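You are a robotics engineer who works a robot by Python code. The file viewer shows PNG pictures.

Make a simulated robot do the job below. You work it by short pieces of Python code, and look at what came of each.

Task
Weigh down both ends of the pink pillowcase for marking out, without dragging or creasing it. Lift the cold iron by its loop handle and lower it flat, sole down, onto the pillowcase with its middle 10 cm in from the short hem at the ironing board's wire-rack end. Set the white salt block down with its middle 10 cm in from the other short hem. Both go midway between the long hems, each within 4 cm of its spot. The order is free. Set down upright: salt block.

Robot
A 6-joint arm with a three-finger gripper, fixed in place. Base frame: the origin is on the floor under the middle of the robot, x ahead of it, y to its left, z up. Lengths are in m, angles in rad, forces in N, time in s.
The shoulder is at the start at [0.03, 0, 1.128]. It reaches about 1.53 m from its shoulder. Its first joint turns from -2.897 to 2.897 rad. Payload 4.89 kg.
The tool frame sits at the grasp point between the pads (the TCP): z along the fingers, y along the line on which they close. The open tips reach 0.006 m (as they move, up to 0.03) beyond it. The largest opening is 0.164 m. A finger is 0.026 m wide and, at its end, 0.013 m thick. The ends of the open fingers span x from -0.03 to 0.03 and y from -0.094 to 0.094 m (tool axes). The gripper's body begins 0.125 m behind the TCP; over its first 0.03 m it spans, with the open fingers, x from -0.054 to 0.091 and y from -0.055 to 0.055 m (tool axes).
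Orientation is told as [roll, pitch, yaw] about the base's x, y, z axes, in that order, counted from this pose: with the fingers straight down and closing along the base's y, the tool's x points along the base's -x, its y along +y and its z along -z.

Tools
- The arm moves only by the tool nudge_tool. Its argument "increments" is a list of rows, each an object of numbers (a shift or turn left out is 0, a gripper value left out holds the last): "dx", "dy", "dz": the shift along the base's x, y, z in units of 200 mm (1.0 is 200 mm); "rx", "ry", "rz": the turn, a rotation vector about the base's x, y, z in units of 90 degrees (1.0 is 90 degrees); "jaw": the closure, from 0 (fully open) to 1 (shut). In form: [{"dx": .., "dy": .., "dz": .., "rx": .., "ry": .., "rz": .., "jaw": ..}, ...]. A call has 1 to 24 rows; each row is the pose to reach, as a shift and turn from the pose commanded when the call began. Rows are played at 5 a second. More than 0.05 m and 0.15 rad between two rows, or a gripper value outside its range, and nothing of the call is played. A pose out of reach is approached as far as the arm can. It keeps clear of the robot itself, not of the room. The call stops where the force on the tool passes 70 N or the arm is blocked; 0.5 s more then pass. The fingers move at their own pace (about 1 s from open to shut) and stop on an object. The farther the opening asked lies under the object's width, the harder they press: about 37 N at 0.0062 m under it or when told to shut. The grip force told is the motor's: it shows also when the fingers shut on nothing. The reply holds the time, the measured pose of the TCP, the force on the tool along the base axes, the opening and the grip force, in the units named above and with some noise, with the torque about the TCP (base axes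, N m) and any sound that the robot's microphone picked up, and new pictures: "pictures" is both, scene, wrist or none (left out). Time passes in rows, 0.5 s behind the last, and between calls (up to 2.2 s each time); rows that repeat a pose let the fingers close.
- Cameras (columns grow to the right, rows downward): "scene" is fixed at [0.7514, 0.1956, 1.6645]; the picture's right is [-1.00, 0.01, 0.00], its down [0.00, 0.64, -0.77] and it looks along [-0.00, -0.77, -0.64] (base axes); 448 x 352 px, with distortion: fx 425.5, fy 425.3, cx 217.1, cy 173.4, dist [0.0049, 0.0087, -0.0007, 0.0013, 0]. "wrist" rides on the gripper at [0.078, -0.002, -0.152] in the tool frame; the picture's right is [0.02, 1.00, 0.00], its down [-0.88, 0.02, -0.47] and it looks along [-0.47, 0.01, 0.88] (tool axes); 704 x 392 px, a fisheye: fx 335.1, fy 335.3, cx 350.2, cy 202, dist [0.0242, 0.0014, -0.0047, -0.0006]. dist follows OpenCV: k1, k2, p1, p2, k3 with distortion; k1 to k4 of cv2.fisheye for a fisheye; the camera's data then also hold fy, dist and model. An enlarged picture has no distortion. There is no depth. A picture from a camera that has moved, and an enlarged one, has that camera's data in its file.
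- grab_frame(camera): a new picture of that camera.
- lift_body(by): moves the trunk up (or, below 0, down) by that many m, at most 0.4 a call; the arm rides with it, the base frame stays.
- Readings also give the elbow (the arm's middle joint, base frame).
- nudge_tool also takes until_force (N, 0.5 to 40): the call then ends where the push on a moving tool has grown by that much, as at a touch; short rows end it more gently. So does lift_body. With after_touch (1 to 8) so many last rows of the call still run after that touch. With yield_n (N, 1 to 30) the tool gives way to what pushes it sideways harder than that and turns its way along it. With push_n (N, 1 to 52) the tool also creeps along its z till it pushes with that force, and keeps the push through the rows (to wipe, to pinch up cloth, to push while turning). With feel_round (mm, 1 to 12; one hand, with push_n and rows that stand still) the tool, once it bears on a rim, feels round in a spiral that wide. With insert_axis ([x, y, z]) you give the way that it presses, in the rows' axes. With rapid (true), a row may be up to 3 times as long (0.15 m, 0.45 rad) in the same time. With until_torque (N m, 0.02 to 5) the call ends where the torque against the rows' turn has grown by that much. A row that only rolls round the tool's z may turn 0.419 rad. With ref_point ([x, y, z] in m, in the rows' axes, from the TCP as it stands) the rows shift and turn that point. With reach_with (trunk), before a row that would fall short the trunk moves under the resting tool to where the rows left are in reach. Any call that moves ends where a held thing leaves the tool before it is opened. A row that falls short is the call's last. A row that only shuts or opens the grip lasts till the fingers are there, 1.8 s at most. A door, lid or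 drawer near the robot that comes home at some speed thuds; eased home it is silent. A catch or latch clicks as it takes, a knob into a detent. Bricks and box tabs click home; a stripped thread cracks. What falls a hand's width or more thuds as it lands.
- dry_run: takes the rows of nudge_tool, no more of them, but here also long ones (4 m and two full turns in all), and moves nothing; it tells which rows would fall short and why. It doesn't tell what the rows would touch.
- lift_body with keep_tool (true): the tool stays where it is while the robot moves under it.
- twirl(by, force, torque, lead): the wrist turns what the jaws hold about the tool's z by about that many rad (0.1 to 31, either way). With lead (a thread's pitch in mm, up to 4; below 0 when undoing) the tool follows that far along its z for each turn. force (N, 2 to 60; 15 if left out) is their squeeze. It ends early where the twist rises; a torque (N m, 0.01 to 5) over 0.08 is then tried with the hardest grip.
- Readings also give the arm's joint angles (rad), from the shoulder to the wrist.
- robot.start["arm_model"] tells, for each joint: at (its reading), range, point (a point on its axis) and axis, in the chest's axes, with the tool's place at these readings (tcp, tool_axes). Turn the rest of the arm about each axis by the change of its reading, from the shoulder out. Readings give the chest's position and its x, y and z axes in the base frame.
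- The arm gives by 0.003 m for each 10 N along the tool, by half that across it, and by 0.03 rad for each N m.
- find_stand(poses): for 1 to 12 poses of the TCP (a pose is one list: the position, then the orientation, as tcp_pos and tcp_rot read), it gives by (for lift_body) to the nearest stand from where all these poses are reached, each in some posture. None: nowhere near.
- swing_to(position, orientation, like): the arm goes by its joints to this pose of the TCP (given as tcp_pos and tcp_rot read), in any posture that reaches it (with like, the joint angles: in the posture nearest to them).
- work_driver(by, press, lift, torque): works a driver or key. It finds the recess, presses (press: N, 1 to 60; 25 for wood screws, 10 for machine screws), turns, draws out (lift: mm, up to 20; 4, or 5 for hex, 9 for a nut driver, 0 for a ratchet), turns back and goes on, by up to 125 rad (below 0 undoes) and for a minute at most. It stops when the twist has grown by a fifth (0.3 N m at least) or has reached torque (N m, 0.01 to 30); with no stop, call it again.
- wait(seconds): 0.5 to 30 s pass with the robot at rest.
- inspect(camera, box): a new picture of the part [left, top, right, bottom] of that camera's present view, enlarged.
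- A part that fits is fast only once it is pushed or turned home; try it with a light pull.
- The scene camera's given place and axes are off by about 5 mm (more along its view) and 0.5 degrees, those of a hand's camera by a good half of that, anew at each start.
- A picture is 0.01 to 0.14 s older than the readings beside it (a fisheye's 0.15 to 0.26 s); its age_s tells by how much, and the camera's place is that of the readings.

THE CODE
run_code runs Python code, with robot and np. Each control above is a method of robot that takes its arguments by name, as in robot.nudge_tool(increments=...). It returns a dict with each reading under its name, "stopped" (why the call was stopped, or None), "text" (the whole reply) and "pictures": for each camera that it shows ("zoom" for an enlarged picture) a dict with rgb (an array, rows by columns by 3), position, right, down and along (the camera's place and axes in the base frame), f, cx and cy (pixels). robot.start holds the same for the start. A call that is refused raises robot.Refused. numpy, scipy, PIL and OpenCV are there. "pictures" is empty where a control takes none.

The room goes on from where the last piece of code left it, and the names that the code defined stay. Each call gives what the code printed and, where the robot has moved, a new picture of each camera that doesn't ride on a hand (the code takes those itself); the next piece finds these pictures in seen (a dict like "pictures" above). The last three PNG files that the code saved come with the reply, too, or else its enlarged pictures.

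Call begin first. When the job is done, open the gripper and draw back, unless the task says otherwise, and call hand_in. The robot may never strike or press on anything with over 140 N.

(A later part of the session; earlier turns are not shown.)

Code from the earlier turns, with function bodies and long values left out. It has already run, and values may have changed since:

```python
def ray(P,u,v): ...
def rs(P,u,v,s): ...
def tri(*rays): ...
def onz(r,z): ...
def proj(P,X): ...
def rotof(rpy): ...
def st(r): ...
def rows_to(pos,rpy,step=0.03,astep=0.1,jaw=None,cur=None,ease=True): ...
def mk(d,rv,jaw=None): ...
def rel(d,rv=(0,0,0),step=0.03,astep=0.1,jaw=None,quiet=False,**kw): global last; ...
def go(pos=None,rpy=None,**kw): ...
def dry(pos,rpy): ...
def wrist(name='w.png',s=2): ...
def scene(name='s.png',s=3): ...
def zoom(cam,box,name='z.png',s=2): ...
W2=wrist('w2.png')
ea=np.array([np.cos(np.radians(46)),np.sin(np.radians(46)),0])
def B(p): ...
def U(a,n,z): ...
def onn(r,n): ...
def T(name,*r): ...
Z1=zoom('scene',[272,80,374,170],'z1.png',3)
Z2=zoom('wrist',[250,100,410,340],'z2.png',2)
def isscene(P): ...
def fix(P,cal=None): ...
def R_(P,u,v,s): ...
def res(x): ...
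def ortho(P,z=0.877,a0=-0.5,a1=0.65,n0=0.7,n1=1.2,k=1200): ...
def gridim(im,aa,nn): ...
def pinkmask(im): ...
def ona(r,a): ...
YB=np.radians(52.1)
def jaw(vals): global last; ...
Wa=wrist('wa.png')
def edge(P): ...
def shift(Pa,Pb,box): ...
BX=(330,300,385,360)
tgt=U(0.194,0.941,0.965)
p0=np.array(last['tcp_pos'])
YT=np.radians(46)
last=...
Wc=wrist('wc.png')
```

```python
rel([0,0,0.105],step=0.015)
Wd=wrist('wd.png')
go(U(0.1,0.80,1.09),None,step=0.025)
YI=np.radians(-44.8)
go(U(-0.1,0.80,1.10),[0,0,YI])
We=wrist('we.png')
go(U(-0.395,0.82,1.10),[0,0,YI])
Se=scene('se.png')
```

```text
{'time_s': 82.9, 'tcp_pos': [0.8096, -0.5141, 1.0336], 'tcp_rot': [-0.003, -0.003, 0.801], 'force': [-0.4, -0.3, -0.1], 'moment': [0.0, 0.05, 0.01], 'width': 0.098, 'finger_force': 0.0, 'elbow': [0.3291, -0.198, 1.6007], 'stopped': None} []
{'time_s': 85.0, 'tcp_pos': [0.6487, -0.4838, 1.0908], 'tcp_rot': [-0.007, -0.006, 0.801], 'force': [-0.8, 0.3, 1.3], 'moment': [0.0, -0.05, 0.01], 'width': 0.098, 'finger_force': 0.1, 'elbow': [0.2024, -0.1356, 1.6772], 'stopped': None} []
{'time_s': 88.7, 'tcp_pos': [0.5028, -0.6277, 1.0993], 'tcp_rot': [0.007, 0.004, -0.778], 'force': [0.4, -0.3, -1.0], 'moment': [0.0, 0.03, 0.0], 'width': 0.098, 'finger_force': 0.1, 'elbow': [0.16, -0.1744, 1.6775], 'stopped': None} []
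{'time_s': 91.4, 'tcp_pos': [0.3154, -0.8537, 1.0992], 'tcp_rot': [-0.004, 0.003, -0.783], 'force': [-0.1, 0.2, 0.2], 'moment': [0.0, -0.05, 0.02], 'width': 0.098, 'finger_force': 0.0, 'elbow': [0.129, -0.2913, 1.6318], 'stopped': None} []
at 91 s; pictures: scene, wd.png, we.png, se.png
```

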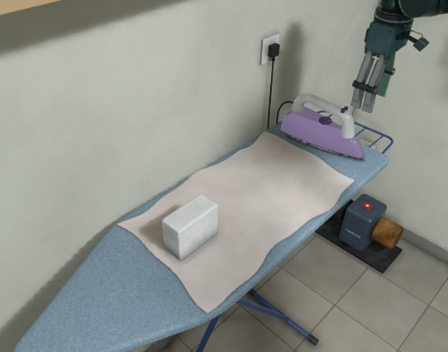

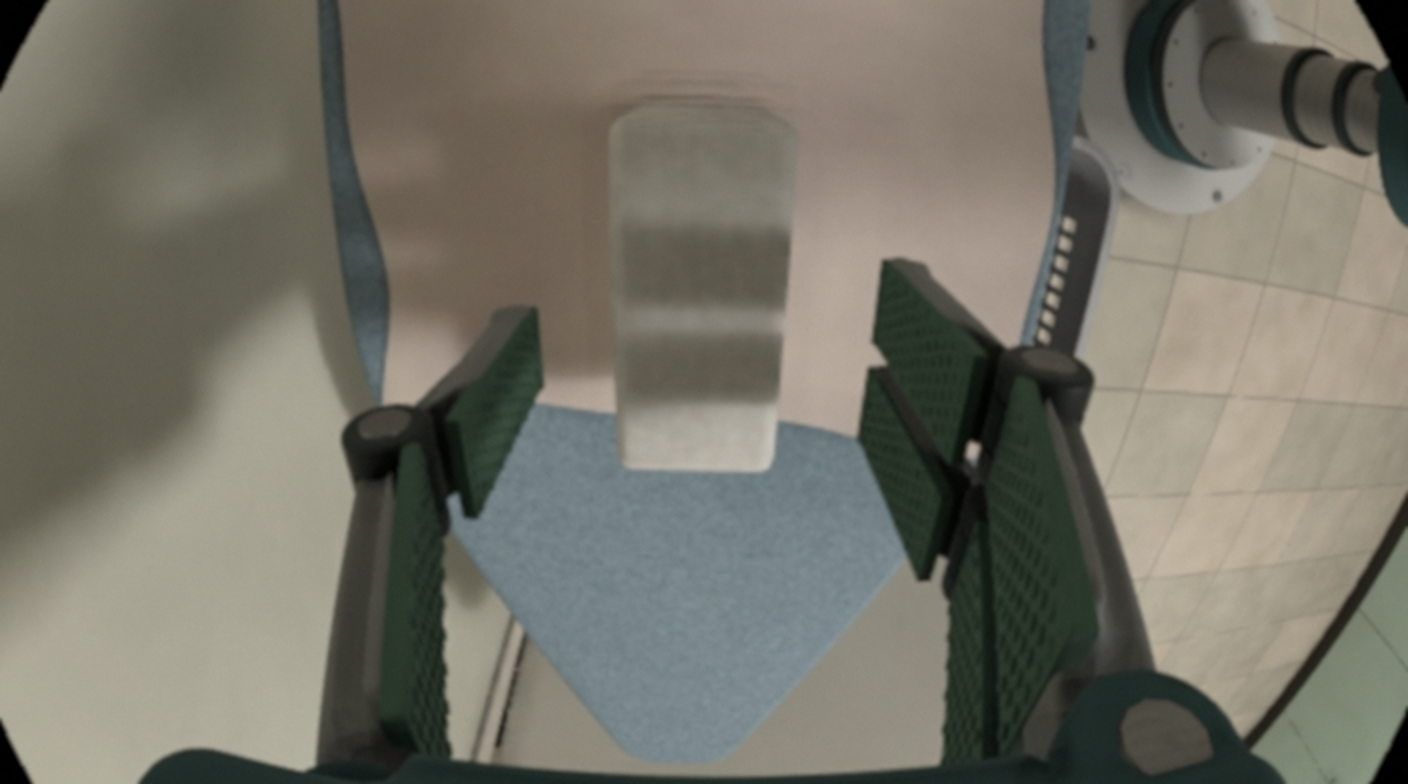

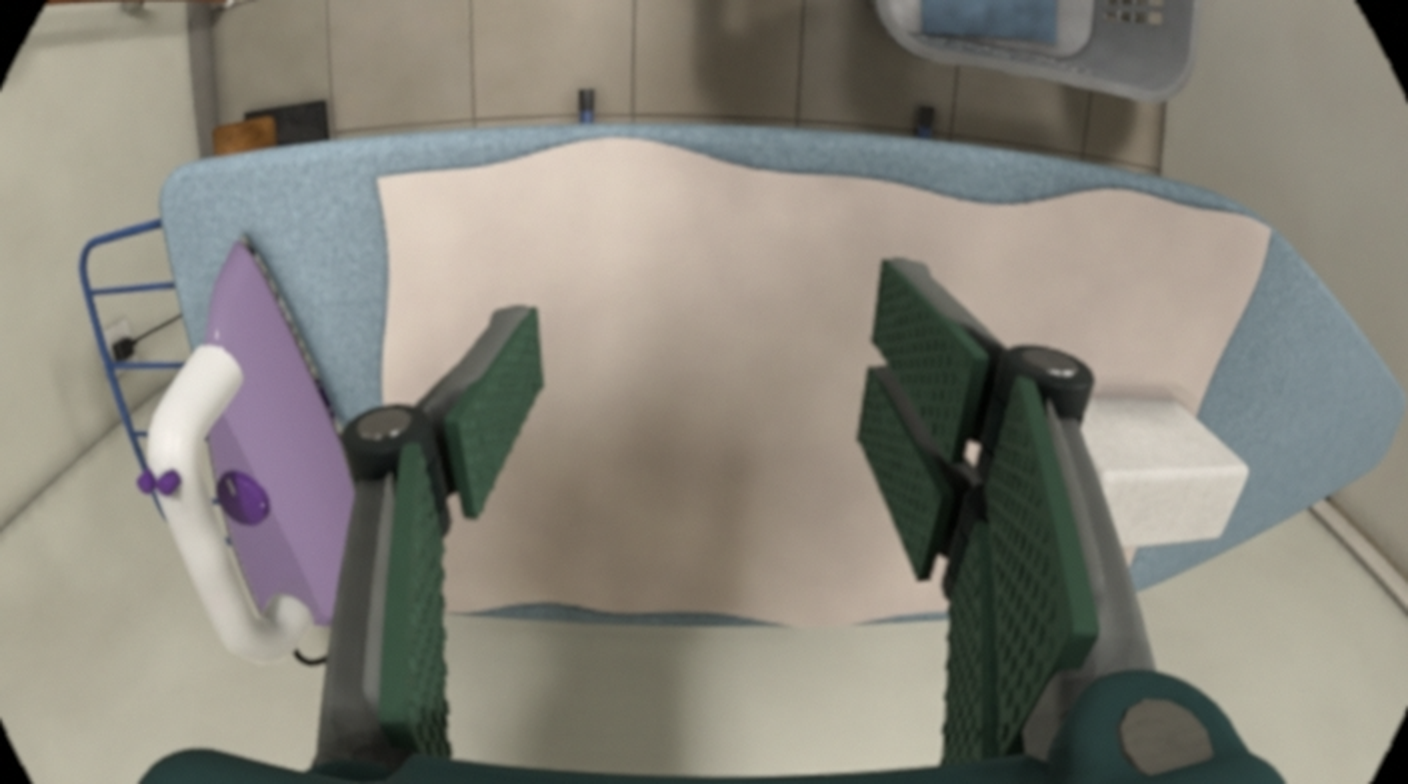

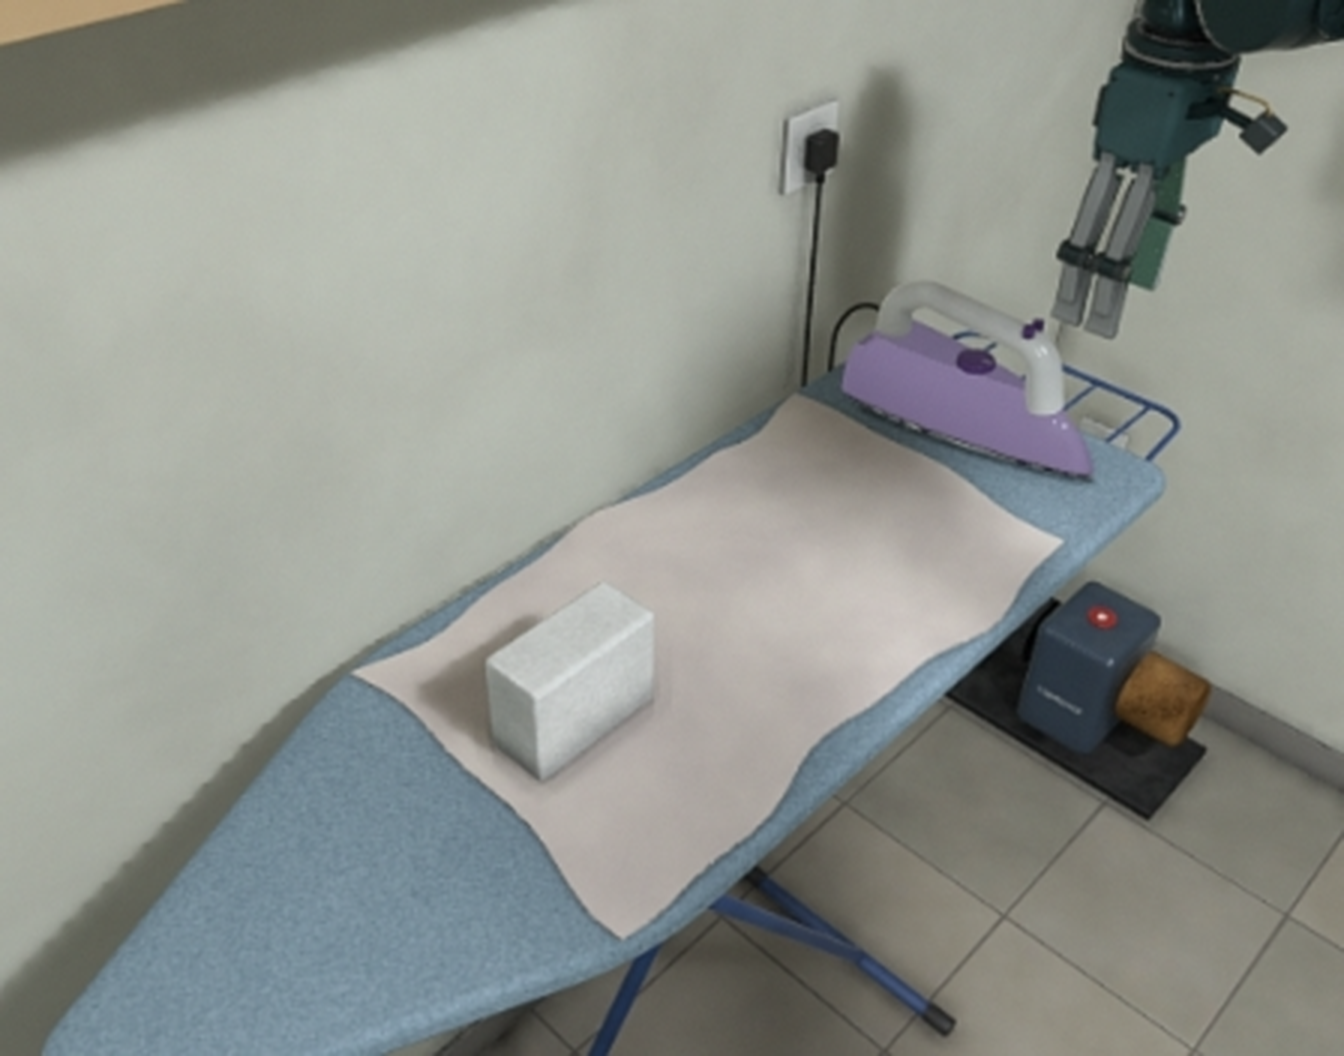

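```python
go(U(-0.395,0.85,1.06),[0,0,YI],step=0.02)
go(U(-0.395,0.965,1.055),[0,0,YI],step=0.015)
Wf=wrist('wf.png'); Zf=zoom('wrist',[220,0,490,392],'zf.png',2); Zs=zoom('scene',[255,0,400,170],'zs.png',3)
```

```text
{'time_s': 92.6, 'tcp_pos': [0.3373, -0.8756, 1.0596], 'tcp_rot': [0.003, -0.002, -0.783], 'force': [0.4, -0.7, -0.8], 'moment': [0.04, 0.04, 0.03], 'width': 0.098, 'finger_force': 0.1, 'elbow': [0.1451, -0.3234, 1.6116], 'stopped': None} []
{'time_s': 94.7, 'tcp_pos': [0.4212, -0.9532, 1.057], 'tcp_rot': [0.003, -0.002, -0.783], 'force': [-0.7, -0.1, 0.4], 'moment': [0.03, -0.01, 0.01], 'width': 0.098, 'finger_force': 0.0, 'elbow': [0.1893, -0.388, 1.5475], 'stopped': None} []
at 95 s; pictures: scene, wf.png, zf.png, zs.png
```

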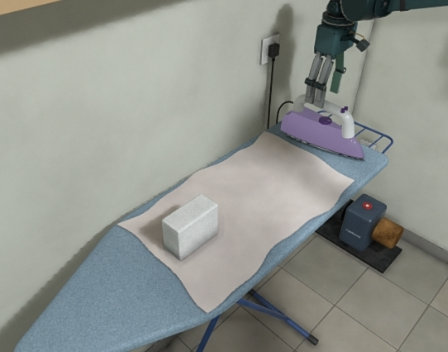

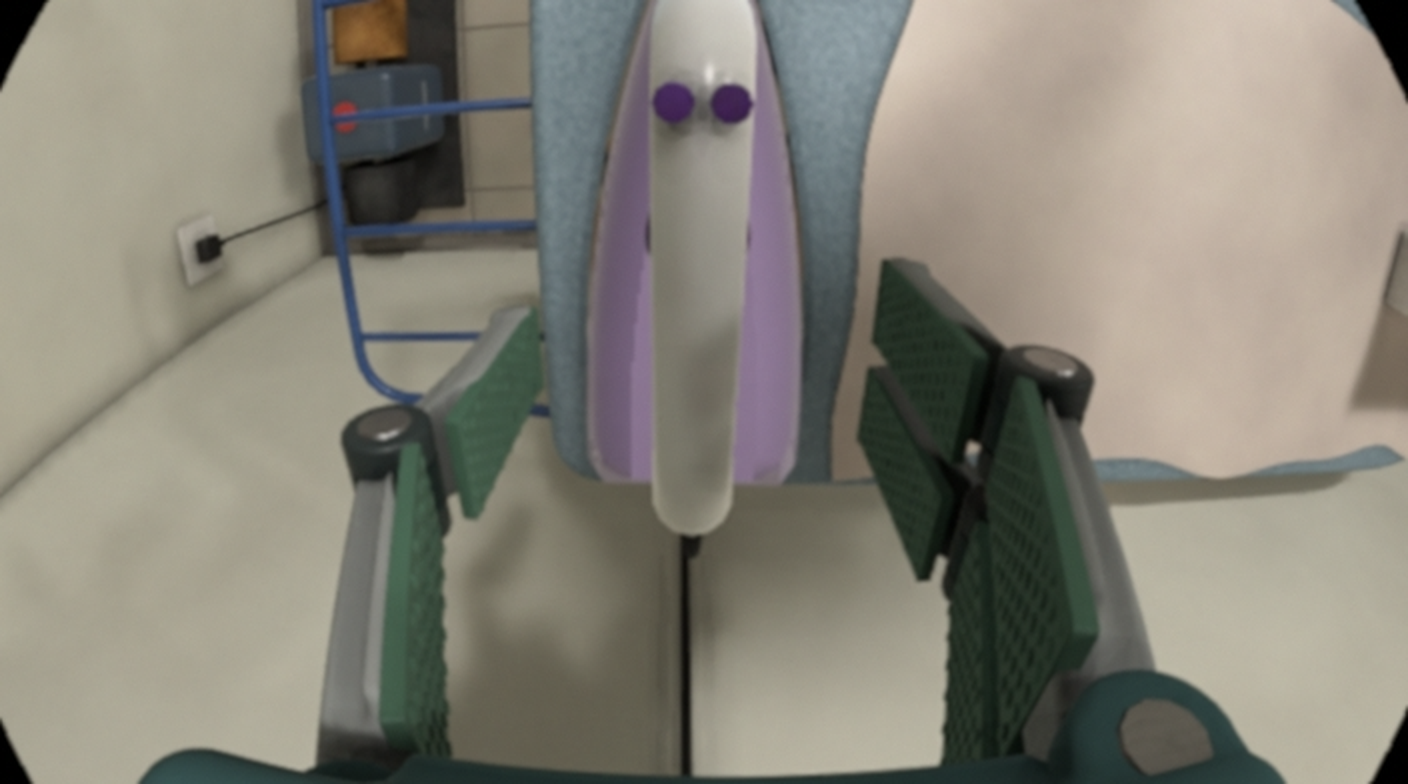

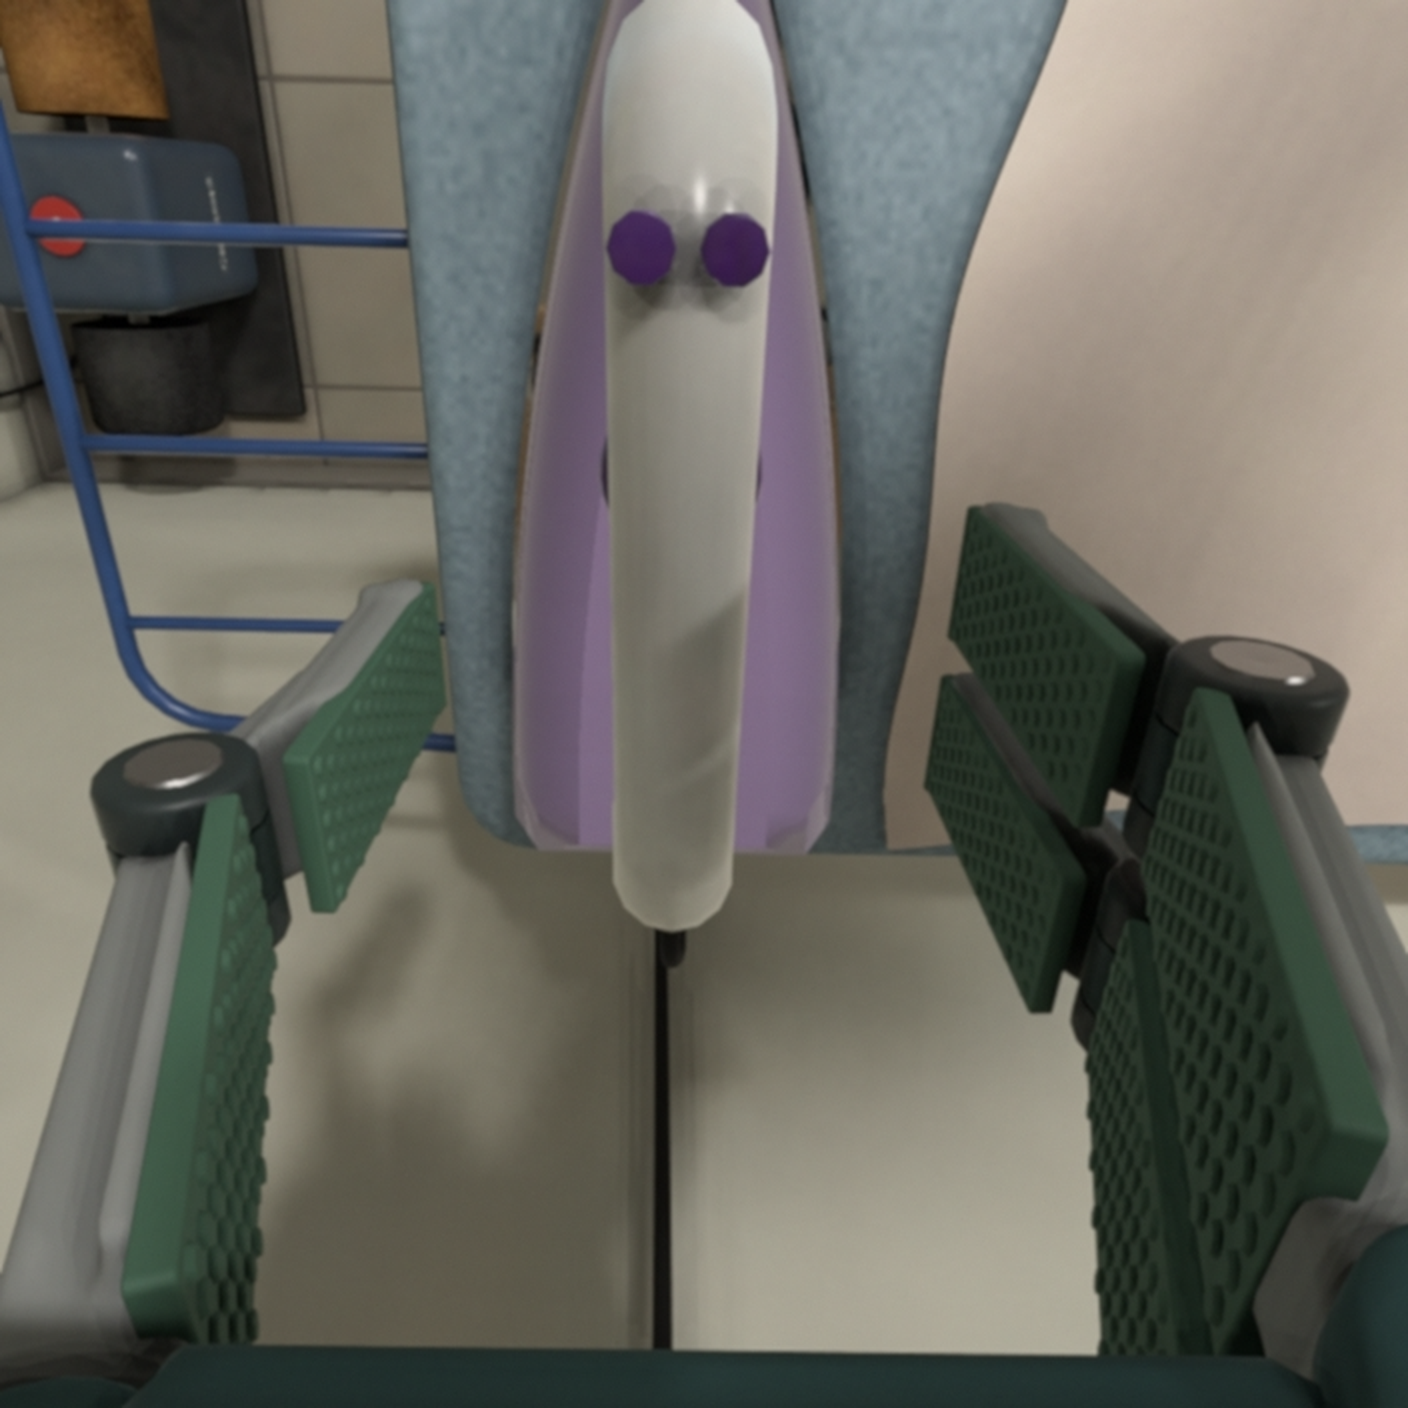

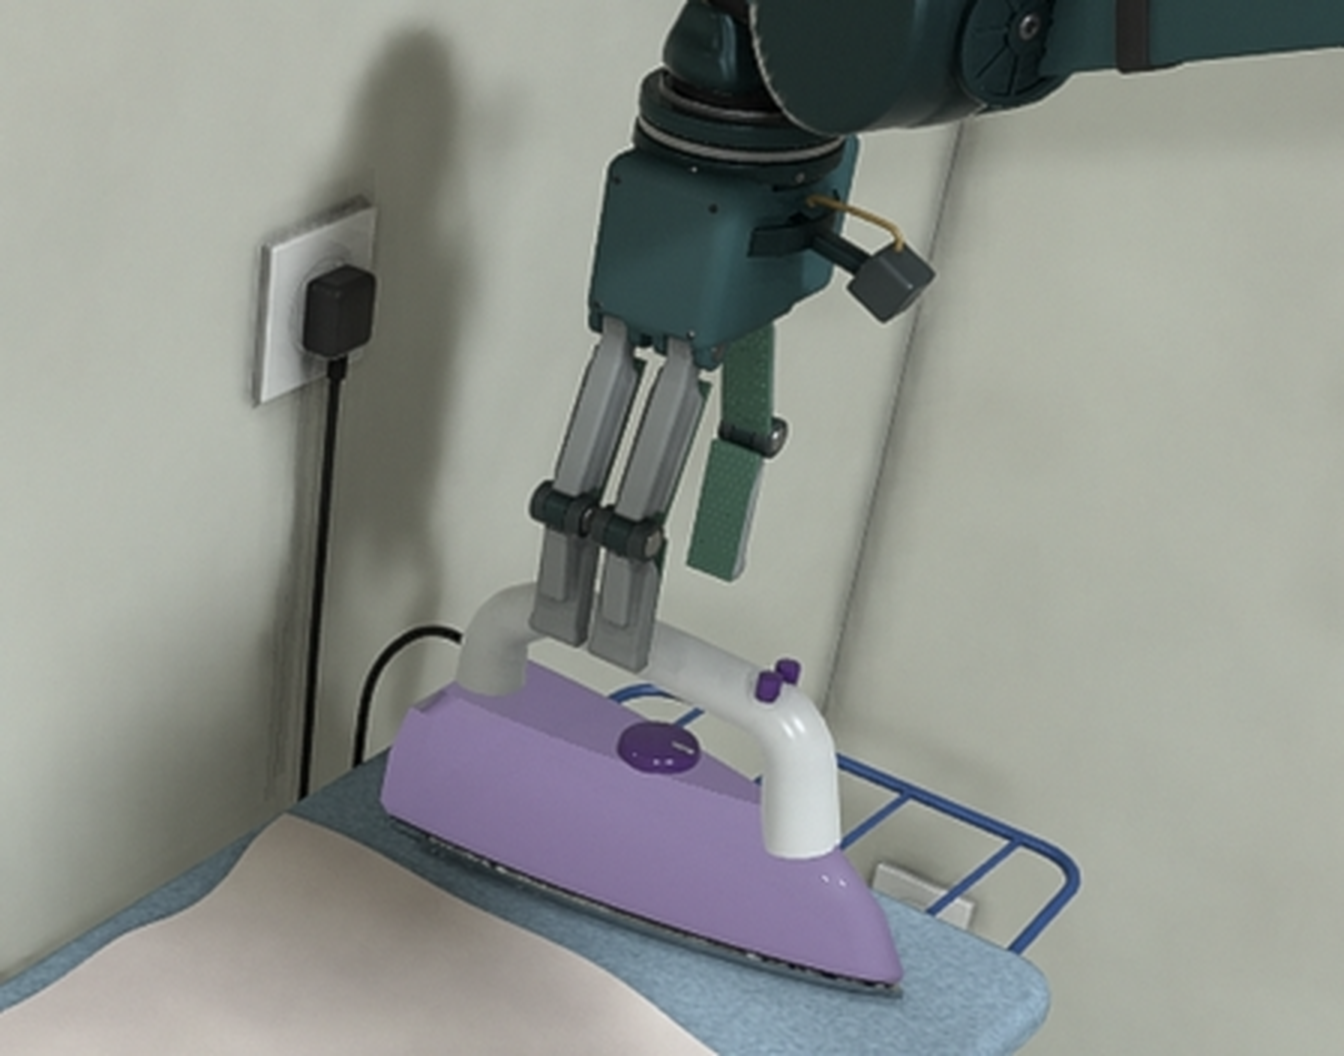

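```python
q=[B(onz(R_(Zf,*uv,2),1.0)) for uv in [(606,350),(766,350),(613,800),(735,800)]]
print(q); f=(q[0]+q[1])/2; r_=(q[2]+q[3])/2; print(f,r_,np.degrees(np.arctan2(r_[0]-f[0],r_[1]-f[1])))
print(B(T('btn',R_(Zf,735,250,2),R_(Z2,720,795,2),R_(Z1,908,340,3))), B(np.array(last['tcp_pos'])))
print(B(T('dial',R_(We,244,497,2),R_(Z1,698,463,3),R_(W2,143,84,2))))
ah=f[0]+(r_[0]-f[0])*(0.963-f[1])/(r_[1]-f[1]); print(ah)
go(U(ah,0.963,1.03),[0,0,YI],step=0.01)
go(U(ah,0.963,1.000),[0,0,YI],step=0.008,until_force=5)
Wg=wrist('wg.png'); Zs=zoom('scene',[272,70,374,170],'zs.png',3)
```

```text
[array([-0.4096,  0.9141,  1.    ]), array([-0.378 ,  0.9138,  1.    ]), array([-0.4111,  1.0193,  1.    ]), array([-0.3809,  1.0191,  1.    ])]
[-0.3938   0.91395  1.     ] [-0.396   1.0192  1.    ] -1.197457118730455
btn [ 0.3761 -0.8992  1.0187] [-0.3856  0.8952  1.0187] [0.0001, 0.0009, 0.0008]
[-0.3856  0.8952  1.0187] [-0.3931  0.9651  1.057 ]
dial [ 0.4089 -0.944   0.9536] [-0.395   0.9499  0.9536] [0.0002, 0.0001, 0.0001]
[-0.395   0.9499  0.9536]
-0.3948252731591449
{'time_s': 96.0, 'tcp_pos': [0.4154, -0.952, 1.0276], 'tcp_rot': [-0.007, 0.004, -0.783], 'force': [0.4, -0.4, -0.2], 'moment': [0.03, 0.01, 0.01], 'width': 0.098, 'finger_force': 0.0, 'elbow': [0.1899, -0.397, 1.5397], 'stopped': None} []
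{'time_s': 97.5, 'tcp_pos': [0.4193, -0.9533, 1.0028], 'tcp_rot': [0.001, -0.004, -0.785], 'force': [0.6, -0.3, -0.4], 'moment': [-0.01, 0.0, -0.01], 'width': 0.098, 'finger_force': 0.1, 'elbow': [0.1979, -0.4016, 1.534], 'stopped': None} []
at 97 s; pictures: scene, wg.png, zs.png
```

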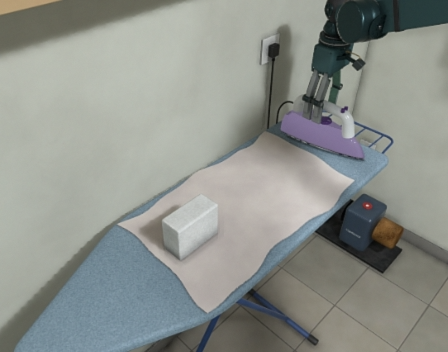

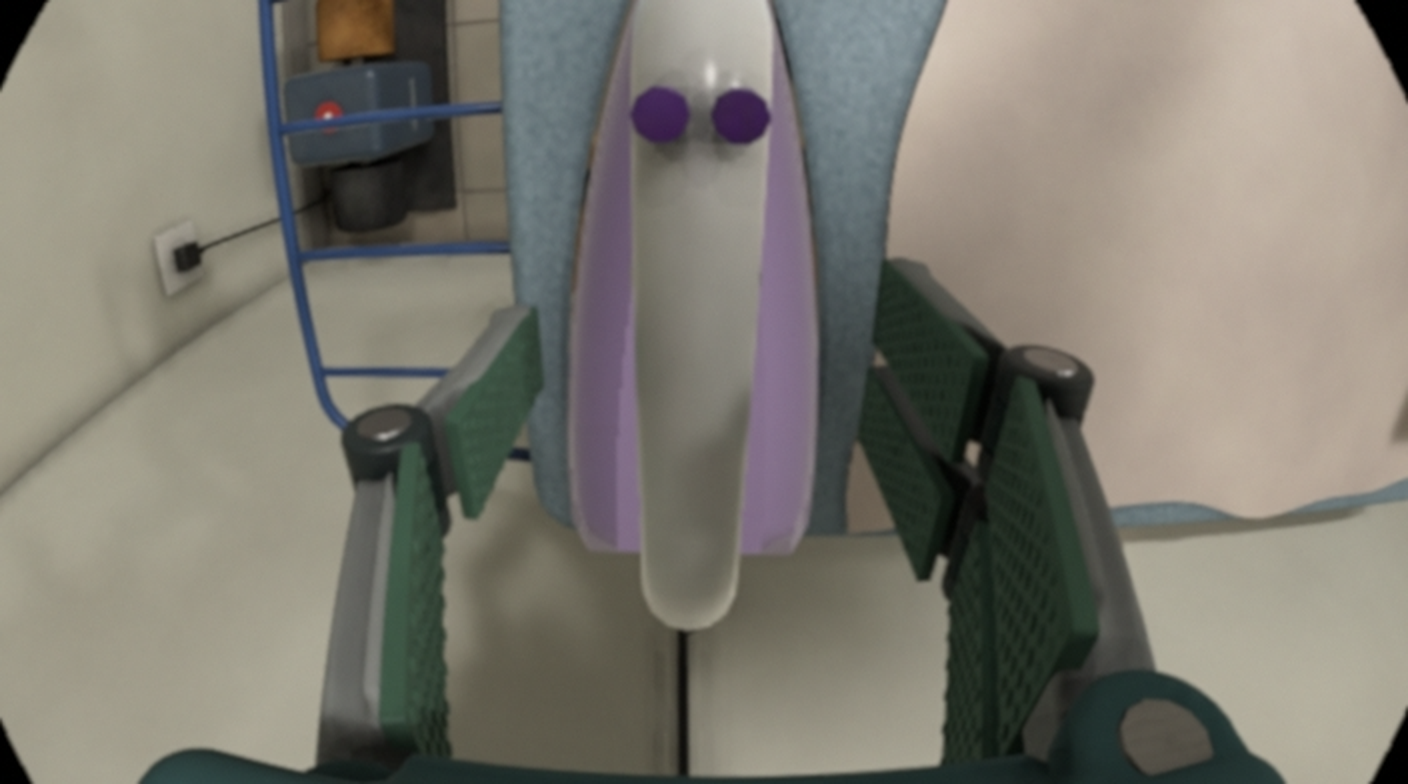

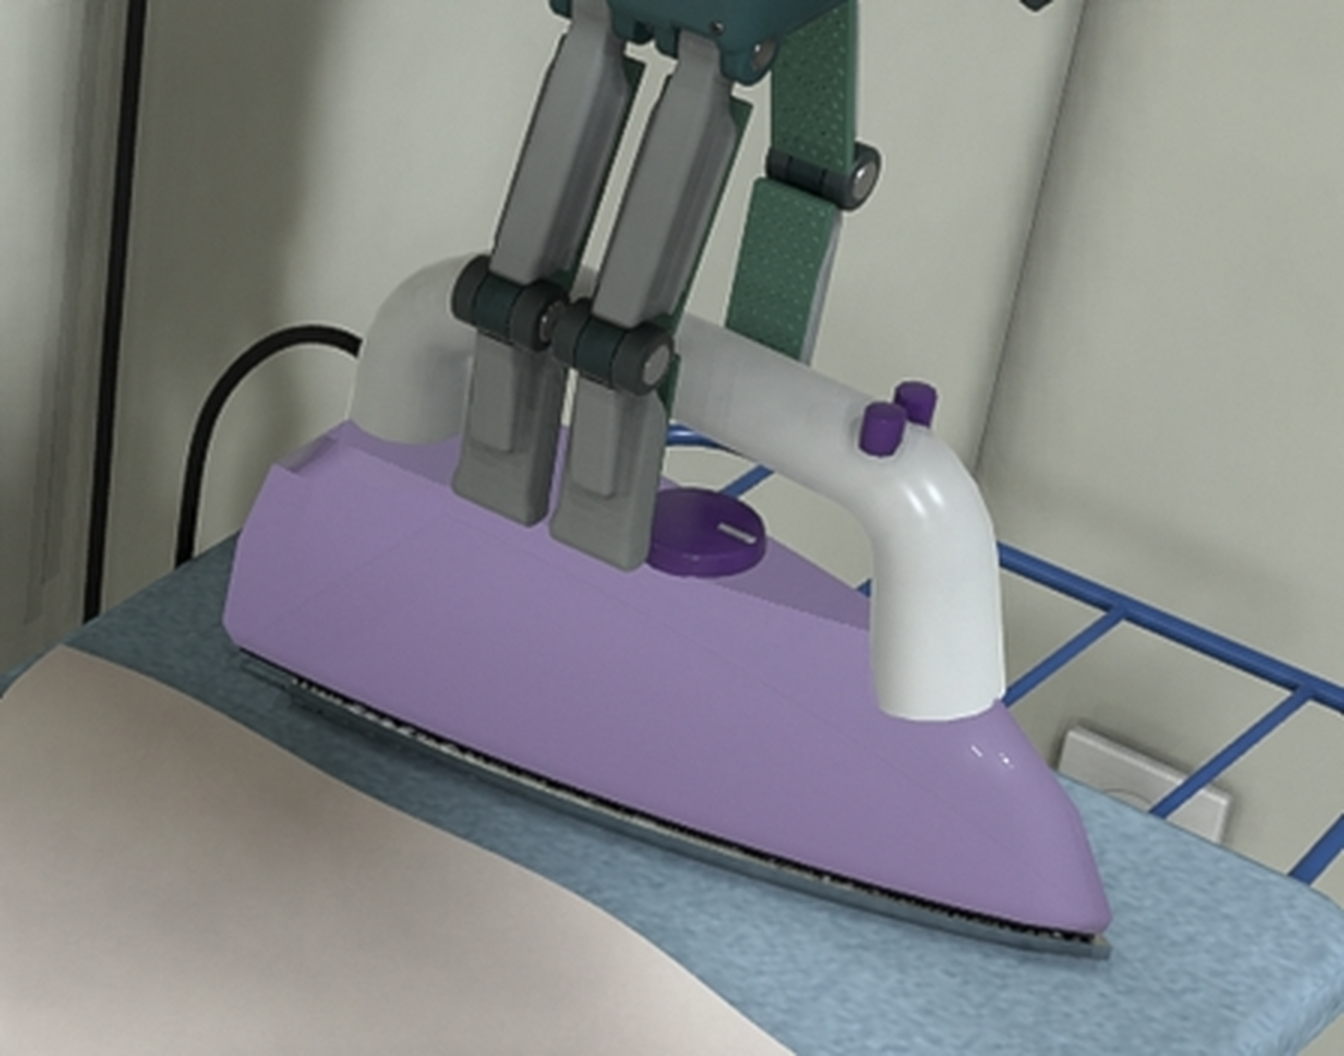

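```python
rel([0,0,-0.004]-0.001*ea,step=0.004)
jaw([0.55,0.65,0.72,0.72]); jaw([1]); jaw([1,1,1])
GI=dict(last)
Wh=wrist('wh.png')
rel([0,0,0.012],step=0.002)
for i in range(3):
    last=robot.wait(seconds=0.5); print(last['tcp_pos'],last['tcp_rot'],last['mean force'],last['moment'],last['width'],last['finger_force'])
Wi=wrist('wi.png'); Zs=zoom('scene',[272,70,374,170],'zs.png',3)
```

```text
{'time_s': 98.3, 'tcp_pos': [0.4192, -0.9558, 0.998], 'tcp_rot': [0.001, -0.004, -0.785], 'force': [0.1, -0.5, -1.4], 'moment': [-0.01, 0.03, 0.03], 'width': 0.098, 'finger_force': 0.1, 'elbow': [0.1934, -0.4061, 1.5327], 'stopped': None} []
{'time_s': 100.3, 'tcp_pos': [0.4193, -0.9558, 0.9981], 'tcp_rot': [0.001, -0.003, -0.776], 'force': [-0.2, 0.2, -0.8], 'moment': [-0.01, -0.01, -0.01], 'width': 0.0459, 'finger_force': 0.0, 'elbow': [0.1934, -0.4061, 1.5327], 'stopped': None} []
{'time_s': 101.3, 'tcp_pos': [0.419, -0.956, 0.998], 'tcp_rot': [0.002, -0.003, -0.776], 'force': [-1.0, 0.9, 2.1], 'moment': [0.34, 0.31, -0.13], 'width': 0.0282, 'finger_force': 36.6, 'elbow': [0.1934, -0.4061, 1.5327], 'stopped': None} []
{'time_s': 102.0, 'tcp_pos': [0.419, -0.956, 0.998], 'tcp_rot': [0.002, -0.003, -0.776], 'force': [0.6, -0.9, 0.2], 'moment': [-0.33, -0.34, 0.08], 'width': 0.0282, 'finger_force': 36.4, 'elbow': [0.1934, -0.4061, 1.5327], 'stopped': None} []
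{'time_s': 103.8, 'tcp_pos': [0.4204, -0.9552, 1.0078], 'tcp_rot': [0.002, 0.005, -0.777], 'force': [1.2, -1.1, -12.5], 'moment': [-0.1, -0.08, -0.01], 'width': 0.0282, 'finger_force': 37.4, 'elbow': [0.1918, -0.4015, 1.5329], 'stopped': None} []
[0.4204, -0.9553, 1.0079] [0.002, 0.001, -0.775] [0.11, -0.21, -12.99] [-0.09, -0.1, 0.0] 0.0282 36.8
[0.4204, -0.9552, 1.0079] [0.002, 0.001, -0.775] [-0.16, -0.03, -12.85] [-0.09, -0.09, -0.02] 0.0282 36.4
[0.4203, -0.9553, 1.0078] [0.002, 0.001, -0.775] [0.22, 0.19, -12.73] [-0.14, -0.15, -0.02] 0.0282 36.4
at 105 s; pictures: scene, wh.png, wi.png, zs.png
```

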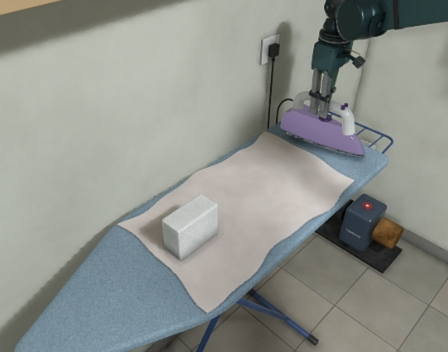

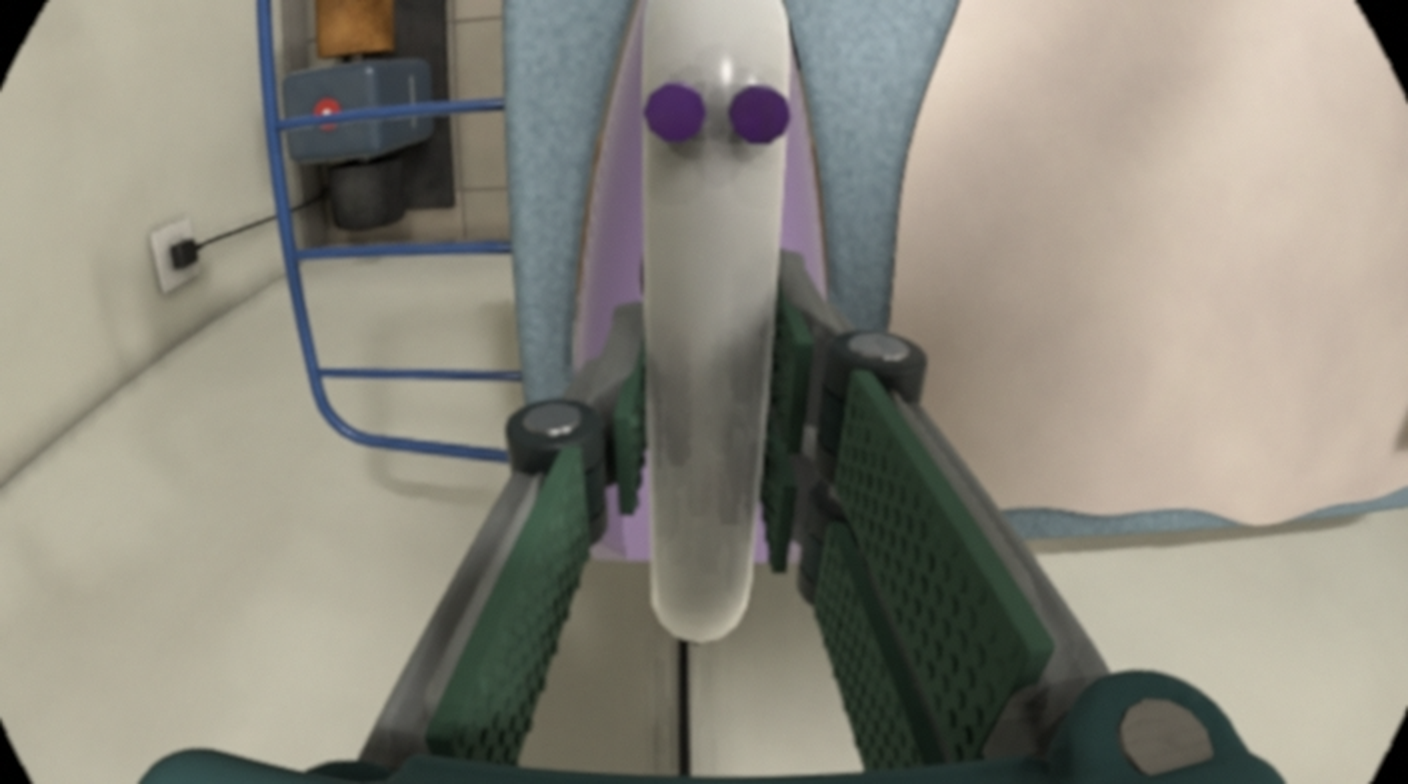

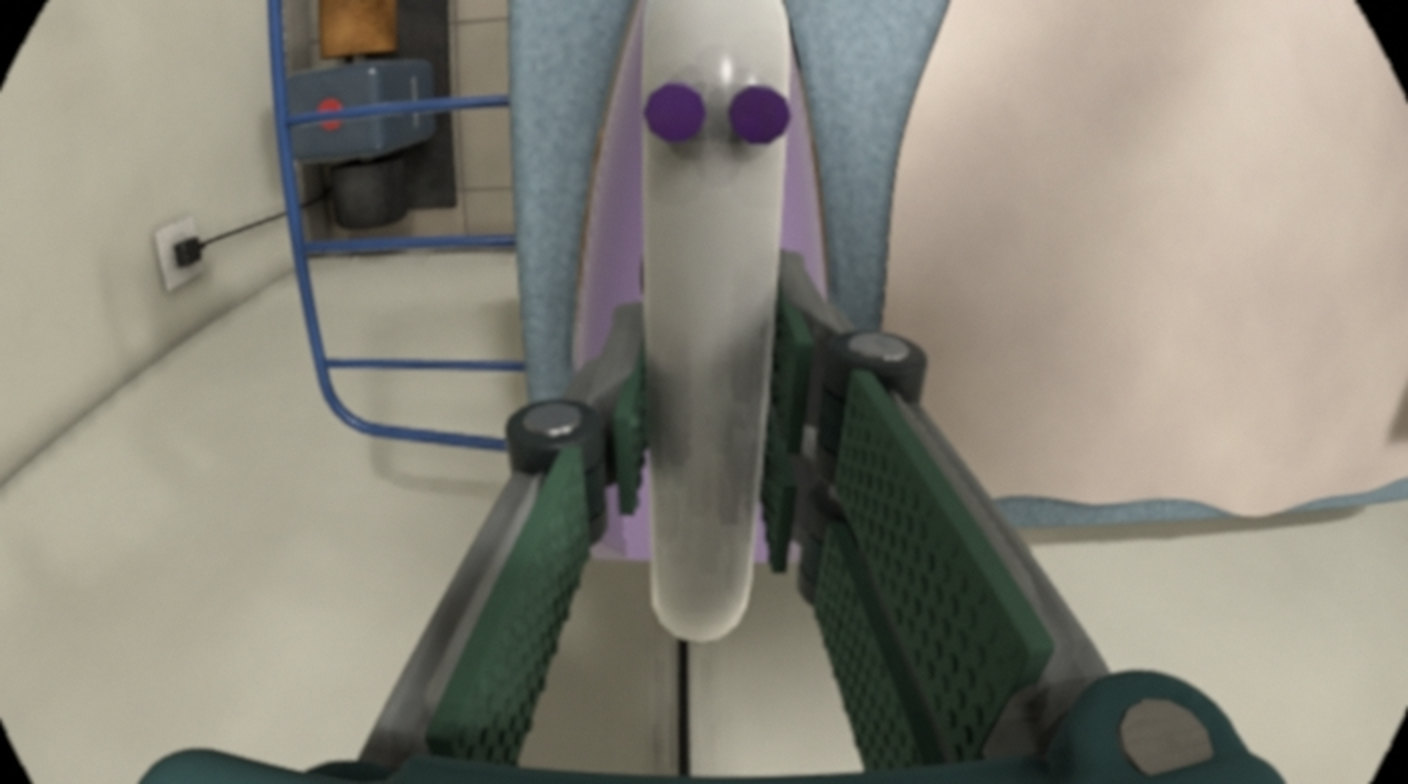

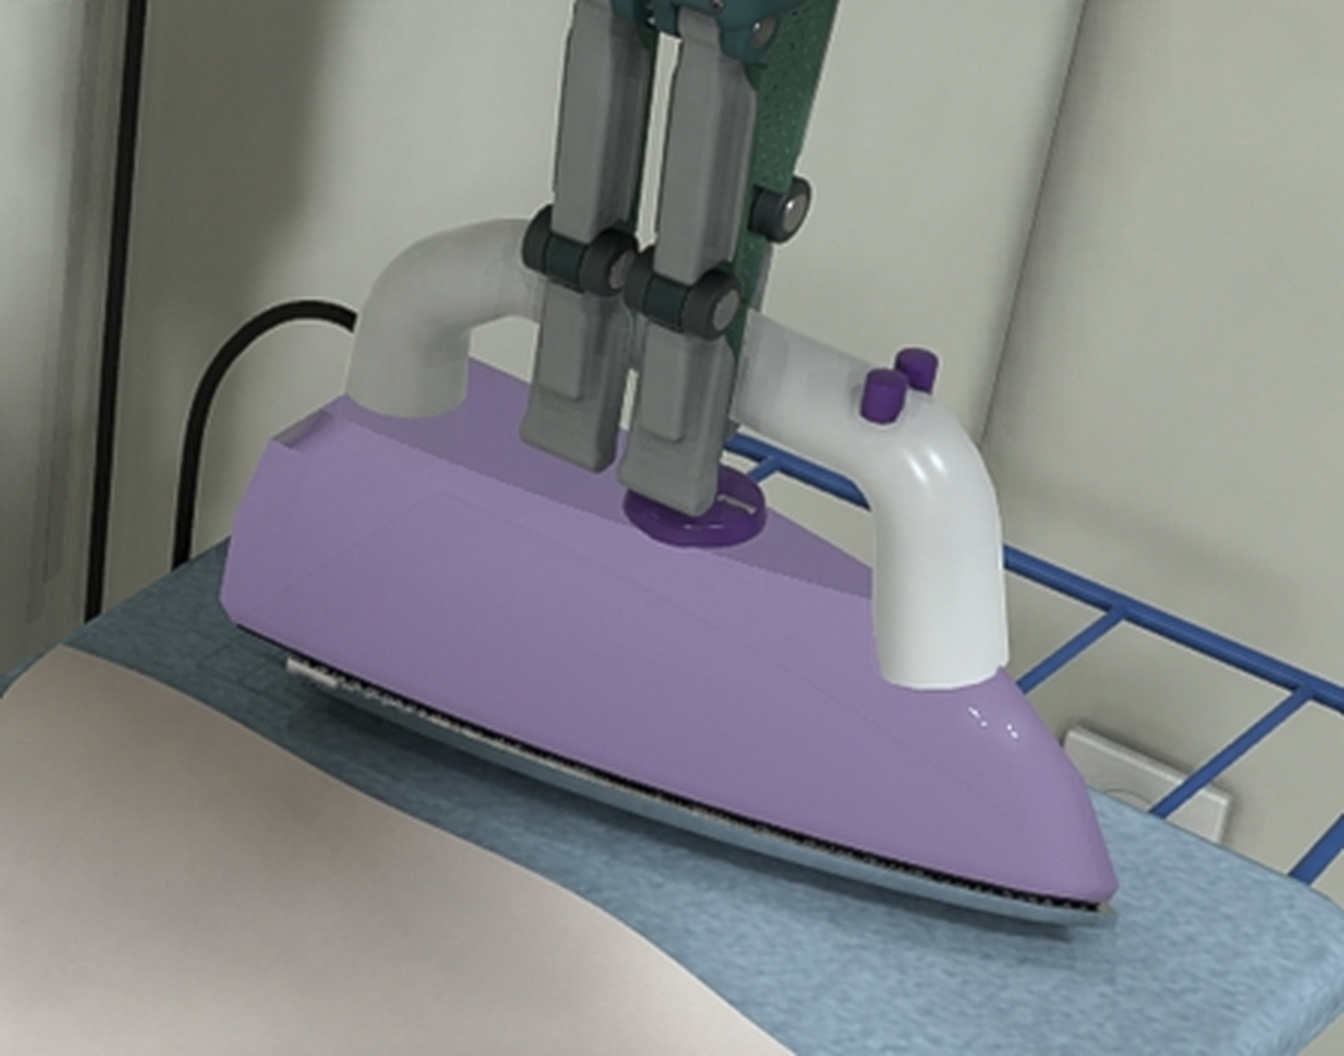

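```python
def btn(P):
    f=P['rgb'][20:100,300:420].astype(float)
    m=(f[...,2]>f[...,1]+25)&(f[...,1]<60)
    yy,xx=np.nonzero(m); return np.array([xx.mean(),yy.mean(),np.sqrt(m.sum())]).round(2)
print(btn(Wh),btn(Wi))
rel([0,0,0.025],step=0.002)
Wc=wrist('wc.png'); print(btn(Wc))
tgt=U(-0.204,0.966,1.034); p0=np.array(last['tcp_pos'])
if abs(btn(Wc)-btn(Wh)).max()<2 and last['force'][2]<-10:
  for k in (1,2,3):
    go(p0+(tgt-p0)*k/3,[0.002,-0.002,-0.776],step=0.004)
    Wc=wrist('wc.png'); s=abs(btn(Wc)-btn(Wh)).max(); print('shift',s,B(np.array(last['tcp_pos'])))
    if s>2 or last['force'][2]>-10 or np.hypot(*last['force'][:2])>3 or last['stopped']: break
scene('s.png'); Zs=zoom('scene',[220,70,370,220],'zs.png',3)
```

```text
[57.83 36.6  34.8 ] [57.81 36.56 34.9 ]
{'time_s': 108.6, 'tcp_pos': [0.4203, -0.955, 1.0343], 'tcp_rot': [0.002, 0.001, -0.775], 'force': [-0.2, -0.6, -13.4], 'moment': [-0.09, -0.11, 0.0], 'width': 0.0282, 'finger_force': 36.5, 'elbow': [0.193, -0.3942, 1.5379], 'stopped': None} []
[57.86 36.51 34.89]
{'time_s': 112.9, 'tcp_pos': [0.4642, -0.9088, 1.0348], 'tcp_rot': [0.002, -0.001, -0.777], 'force': [0.0, -0.2, -13.5], 'moment': [-0.14, -0.14, 0.01], 'width': 0.0282, 'finger_force': 36.6, 'elbow': [0.2064, -0.3665, 1.5604], 'stopped': None} []
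shift 0.3499999999999943 [-0.3313  0.9652  1.0348]
{'time_s': 117.2, 'tcp_pos': [0.508, -0.8653, 1.0339], 'tcp_rot': [0.002, -0.001, -0.777], 'force': [0.0, 0.4, -12.7], 'moment': [-0.14, -0.11, -0.01], 'width': 0.0282, 'finger_force': 37.1, 'elbow': [0.2214, -0.3454, 1.5721], 'stopped': None} []
shift 0.759999999999998 [-0.2696  0.9665  1.0339]
{'time_s': 121.6, 'tcp_pos': [0.5528, -0.8145, 1.0331], 'tcp_rot': [0.002, -0.004, -0.776], 'force': [-0.6, 0.1, -12.3], 'moment': [-0.15, -0.12, -0.06], 'width': 0.0282, 'finger_force': 36.4, 'elbow': [0.2351, -0.3204, 1.5827], 'stopped': None} []
shift 1.4399999999999977 [-0.2019  0.9635  1.0331]
at 123 s; pictures: scene, wc.png, s.png, zs.png
```

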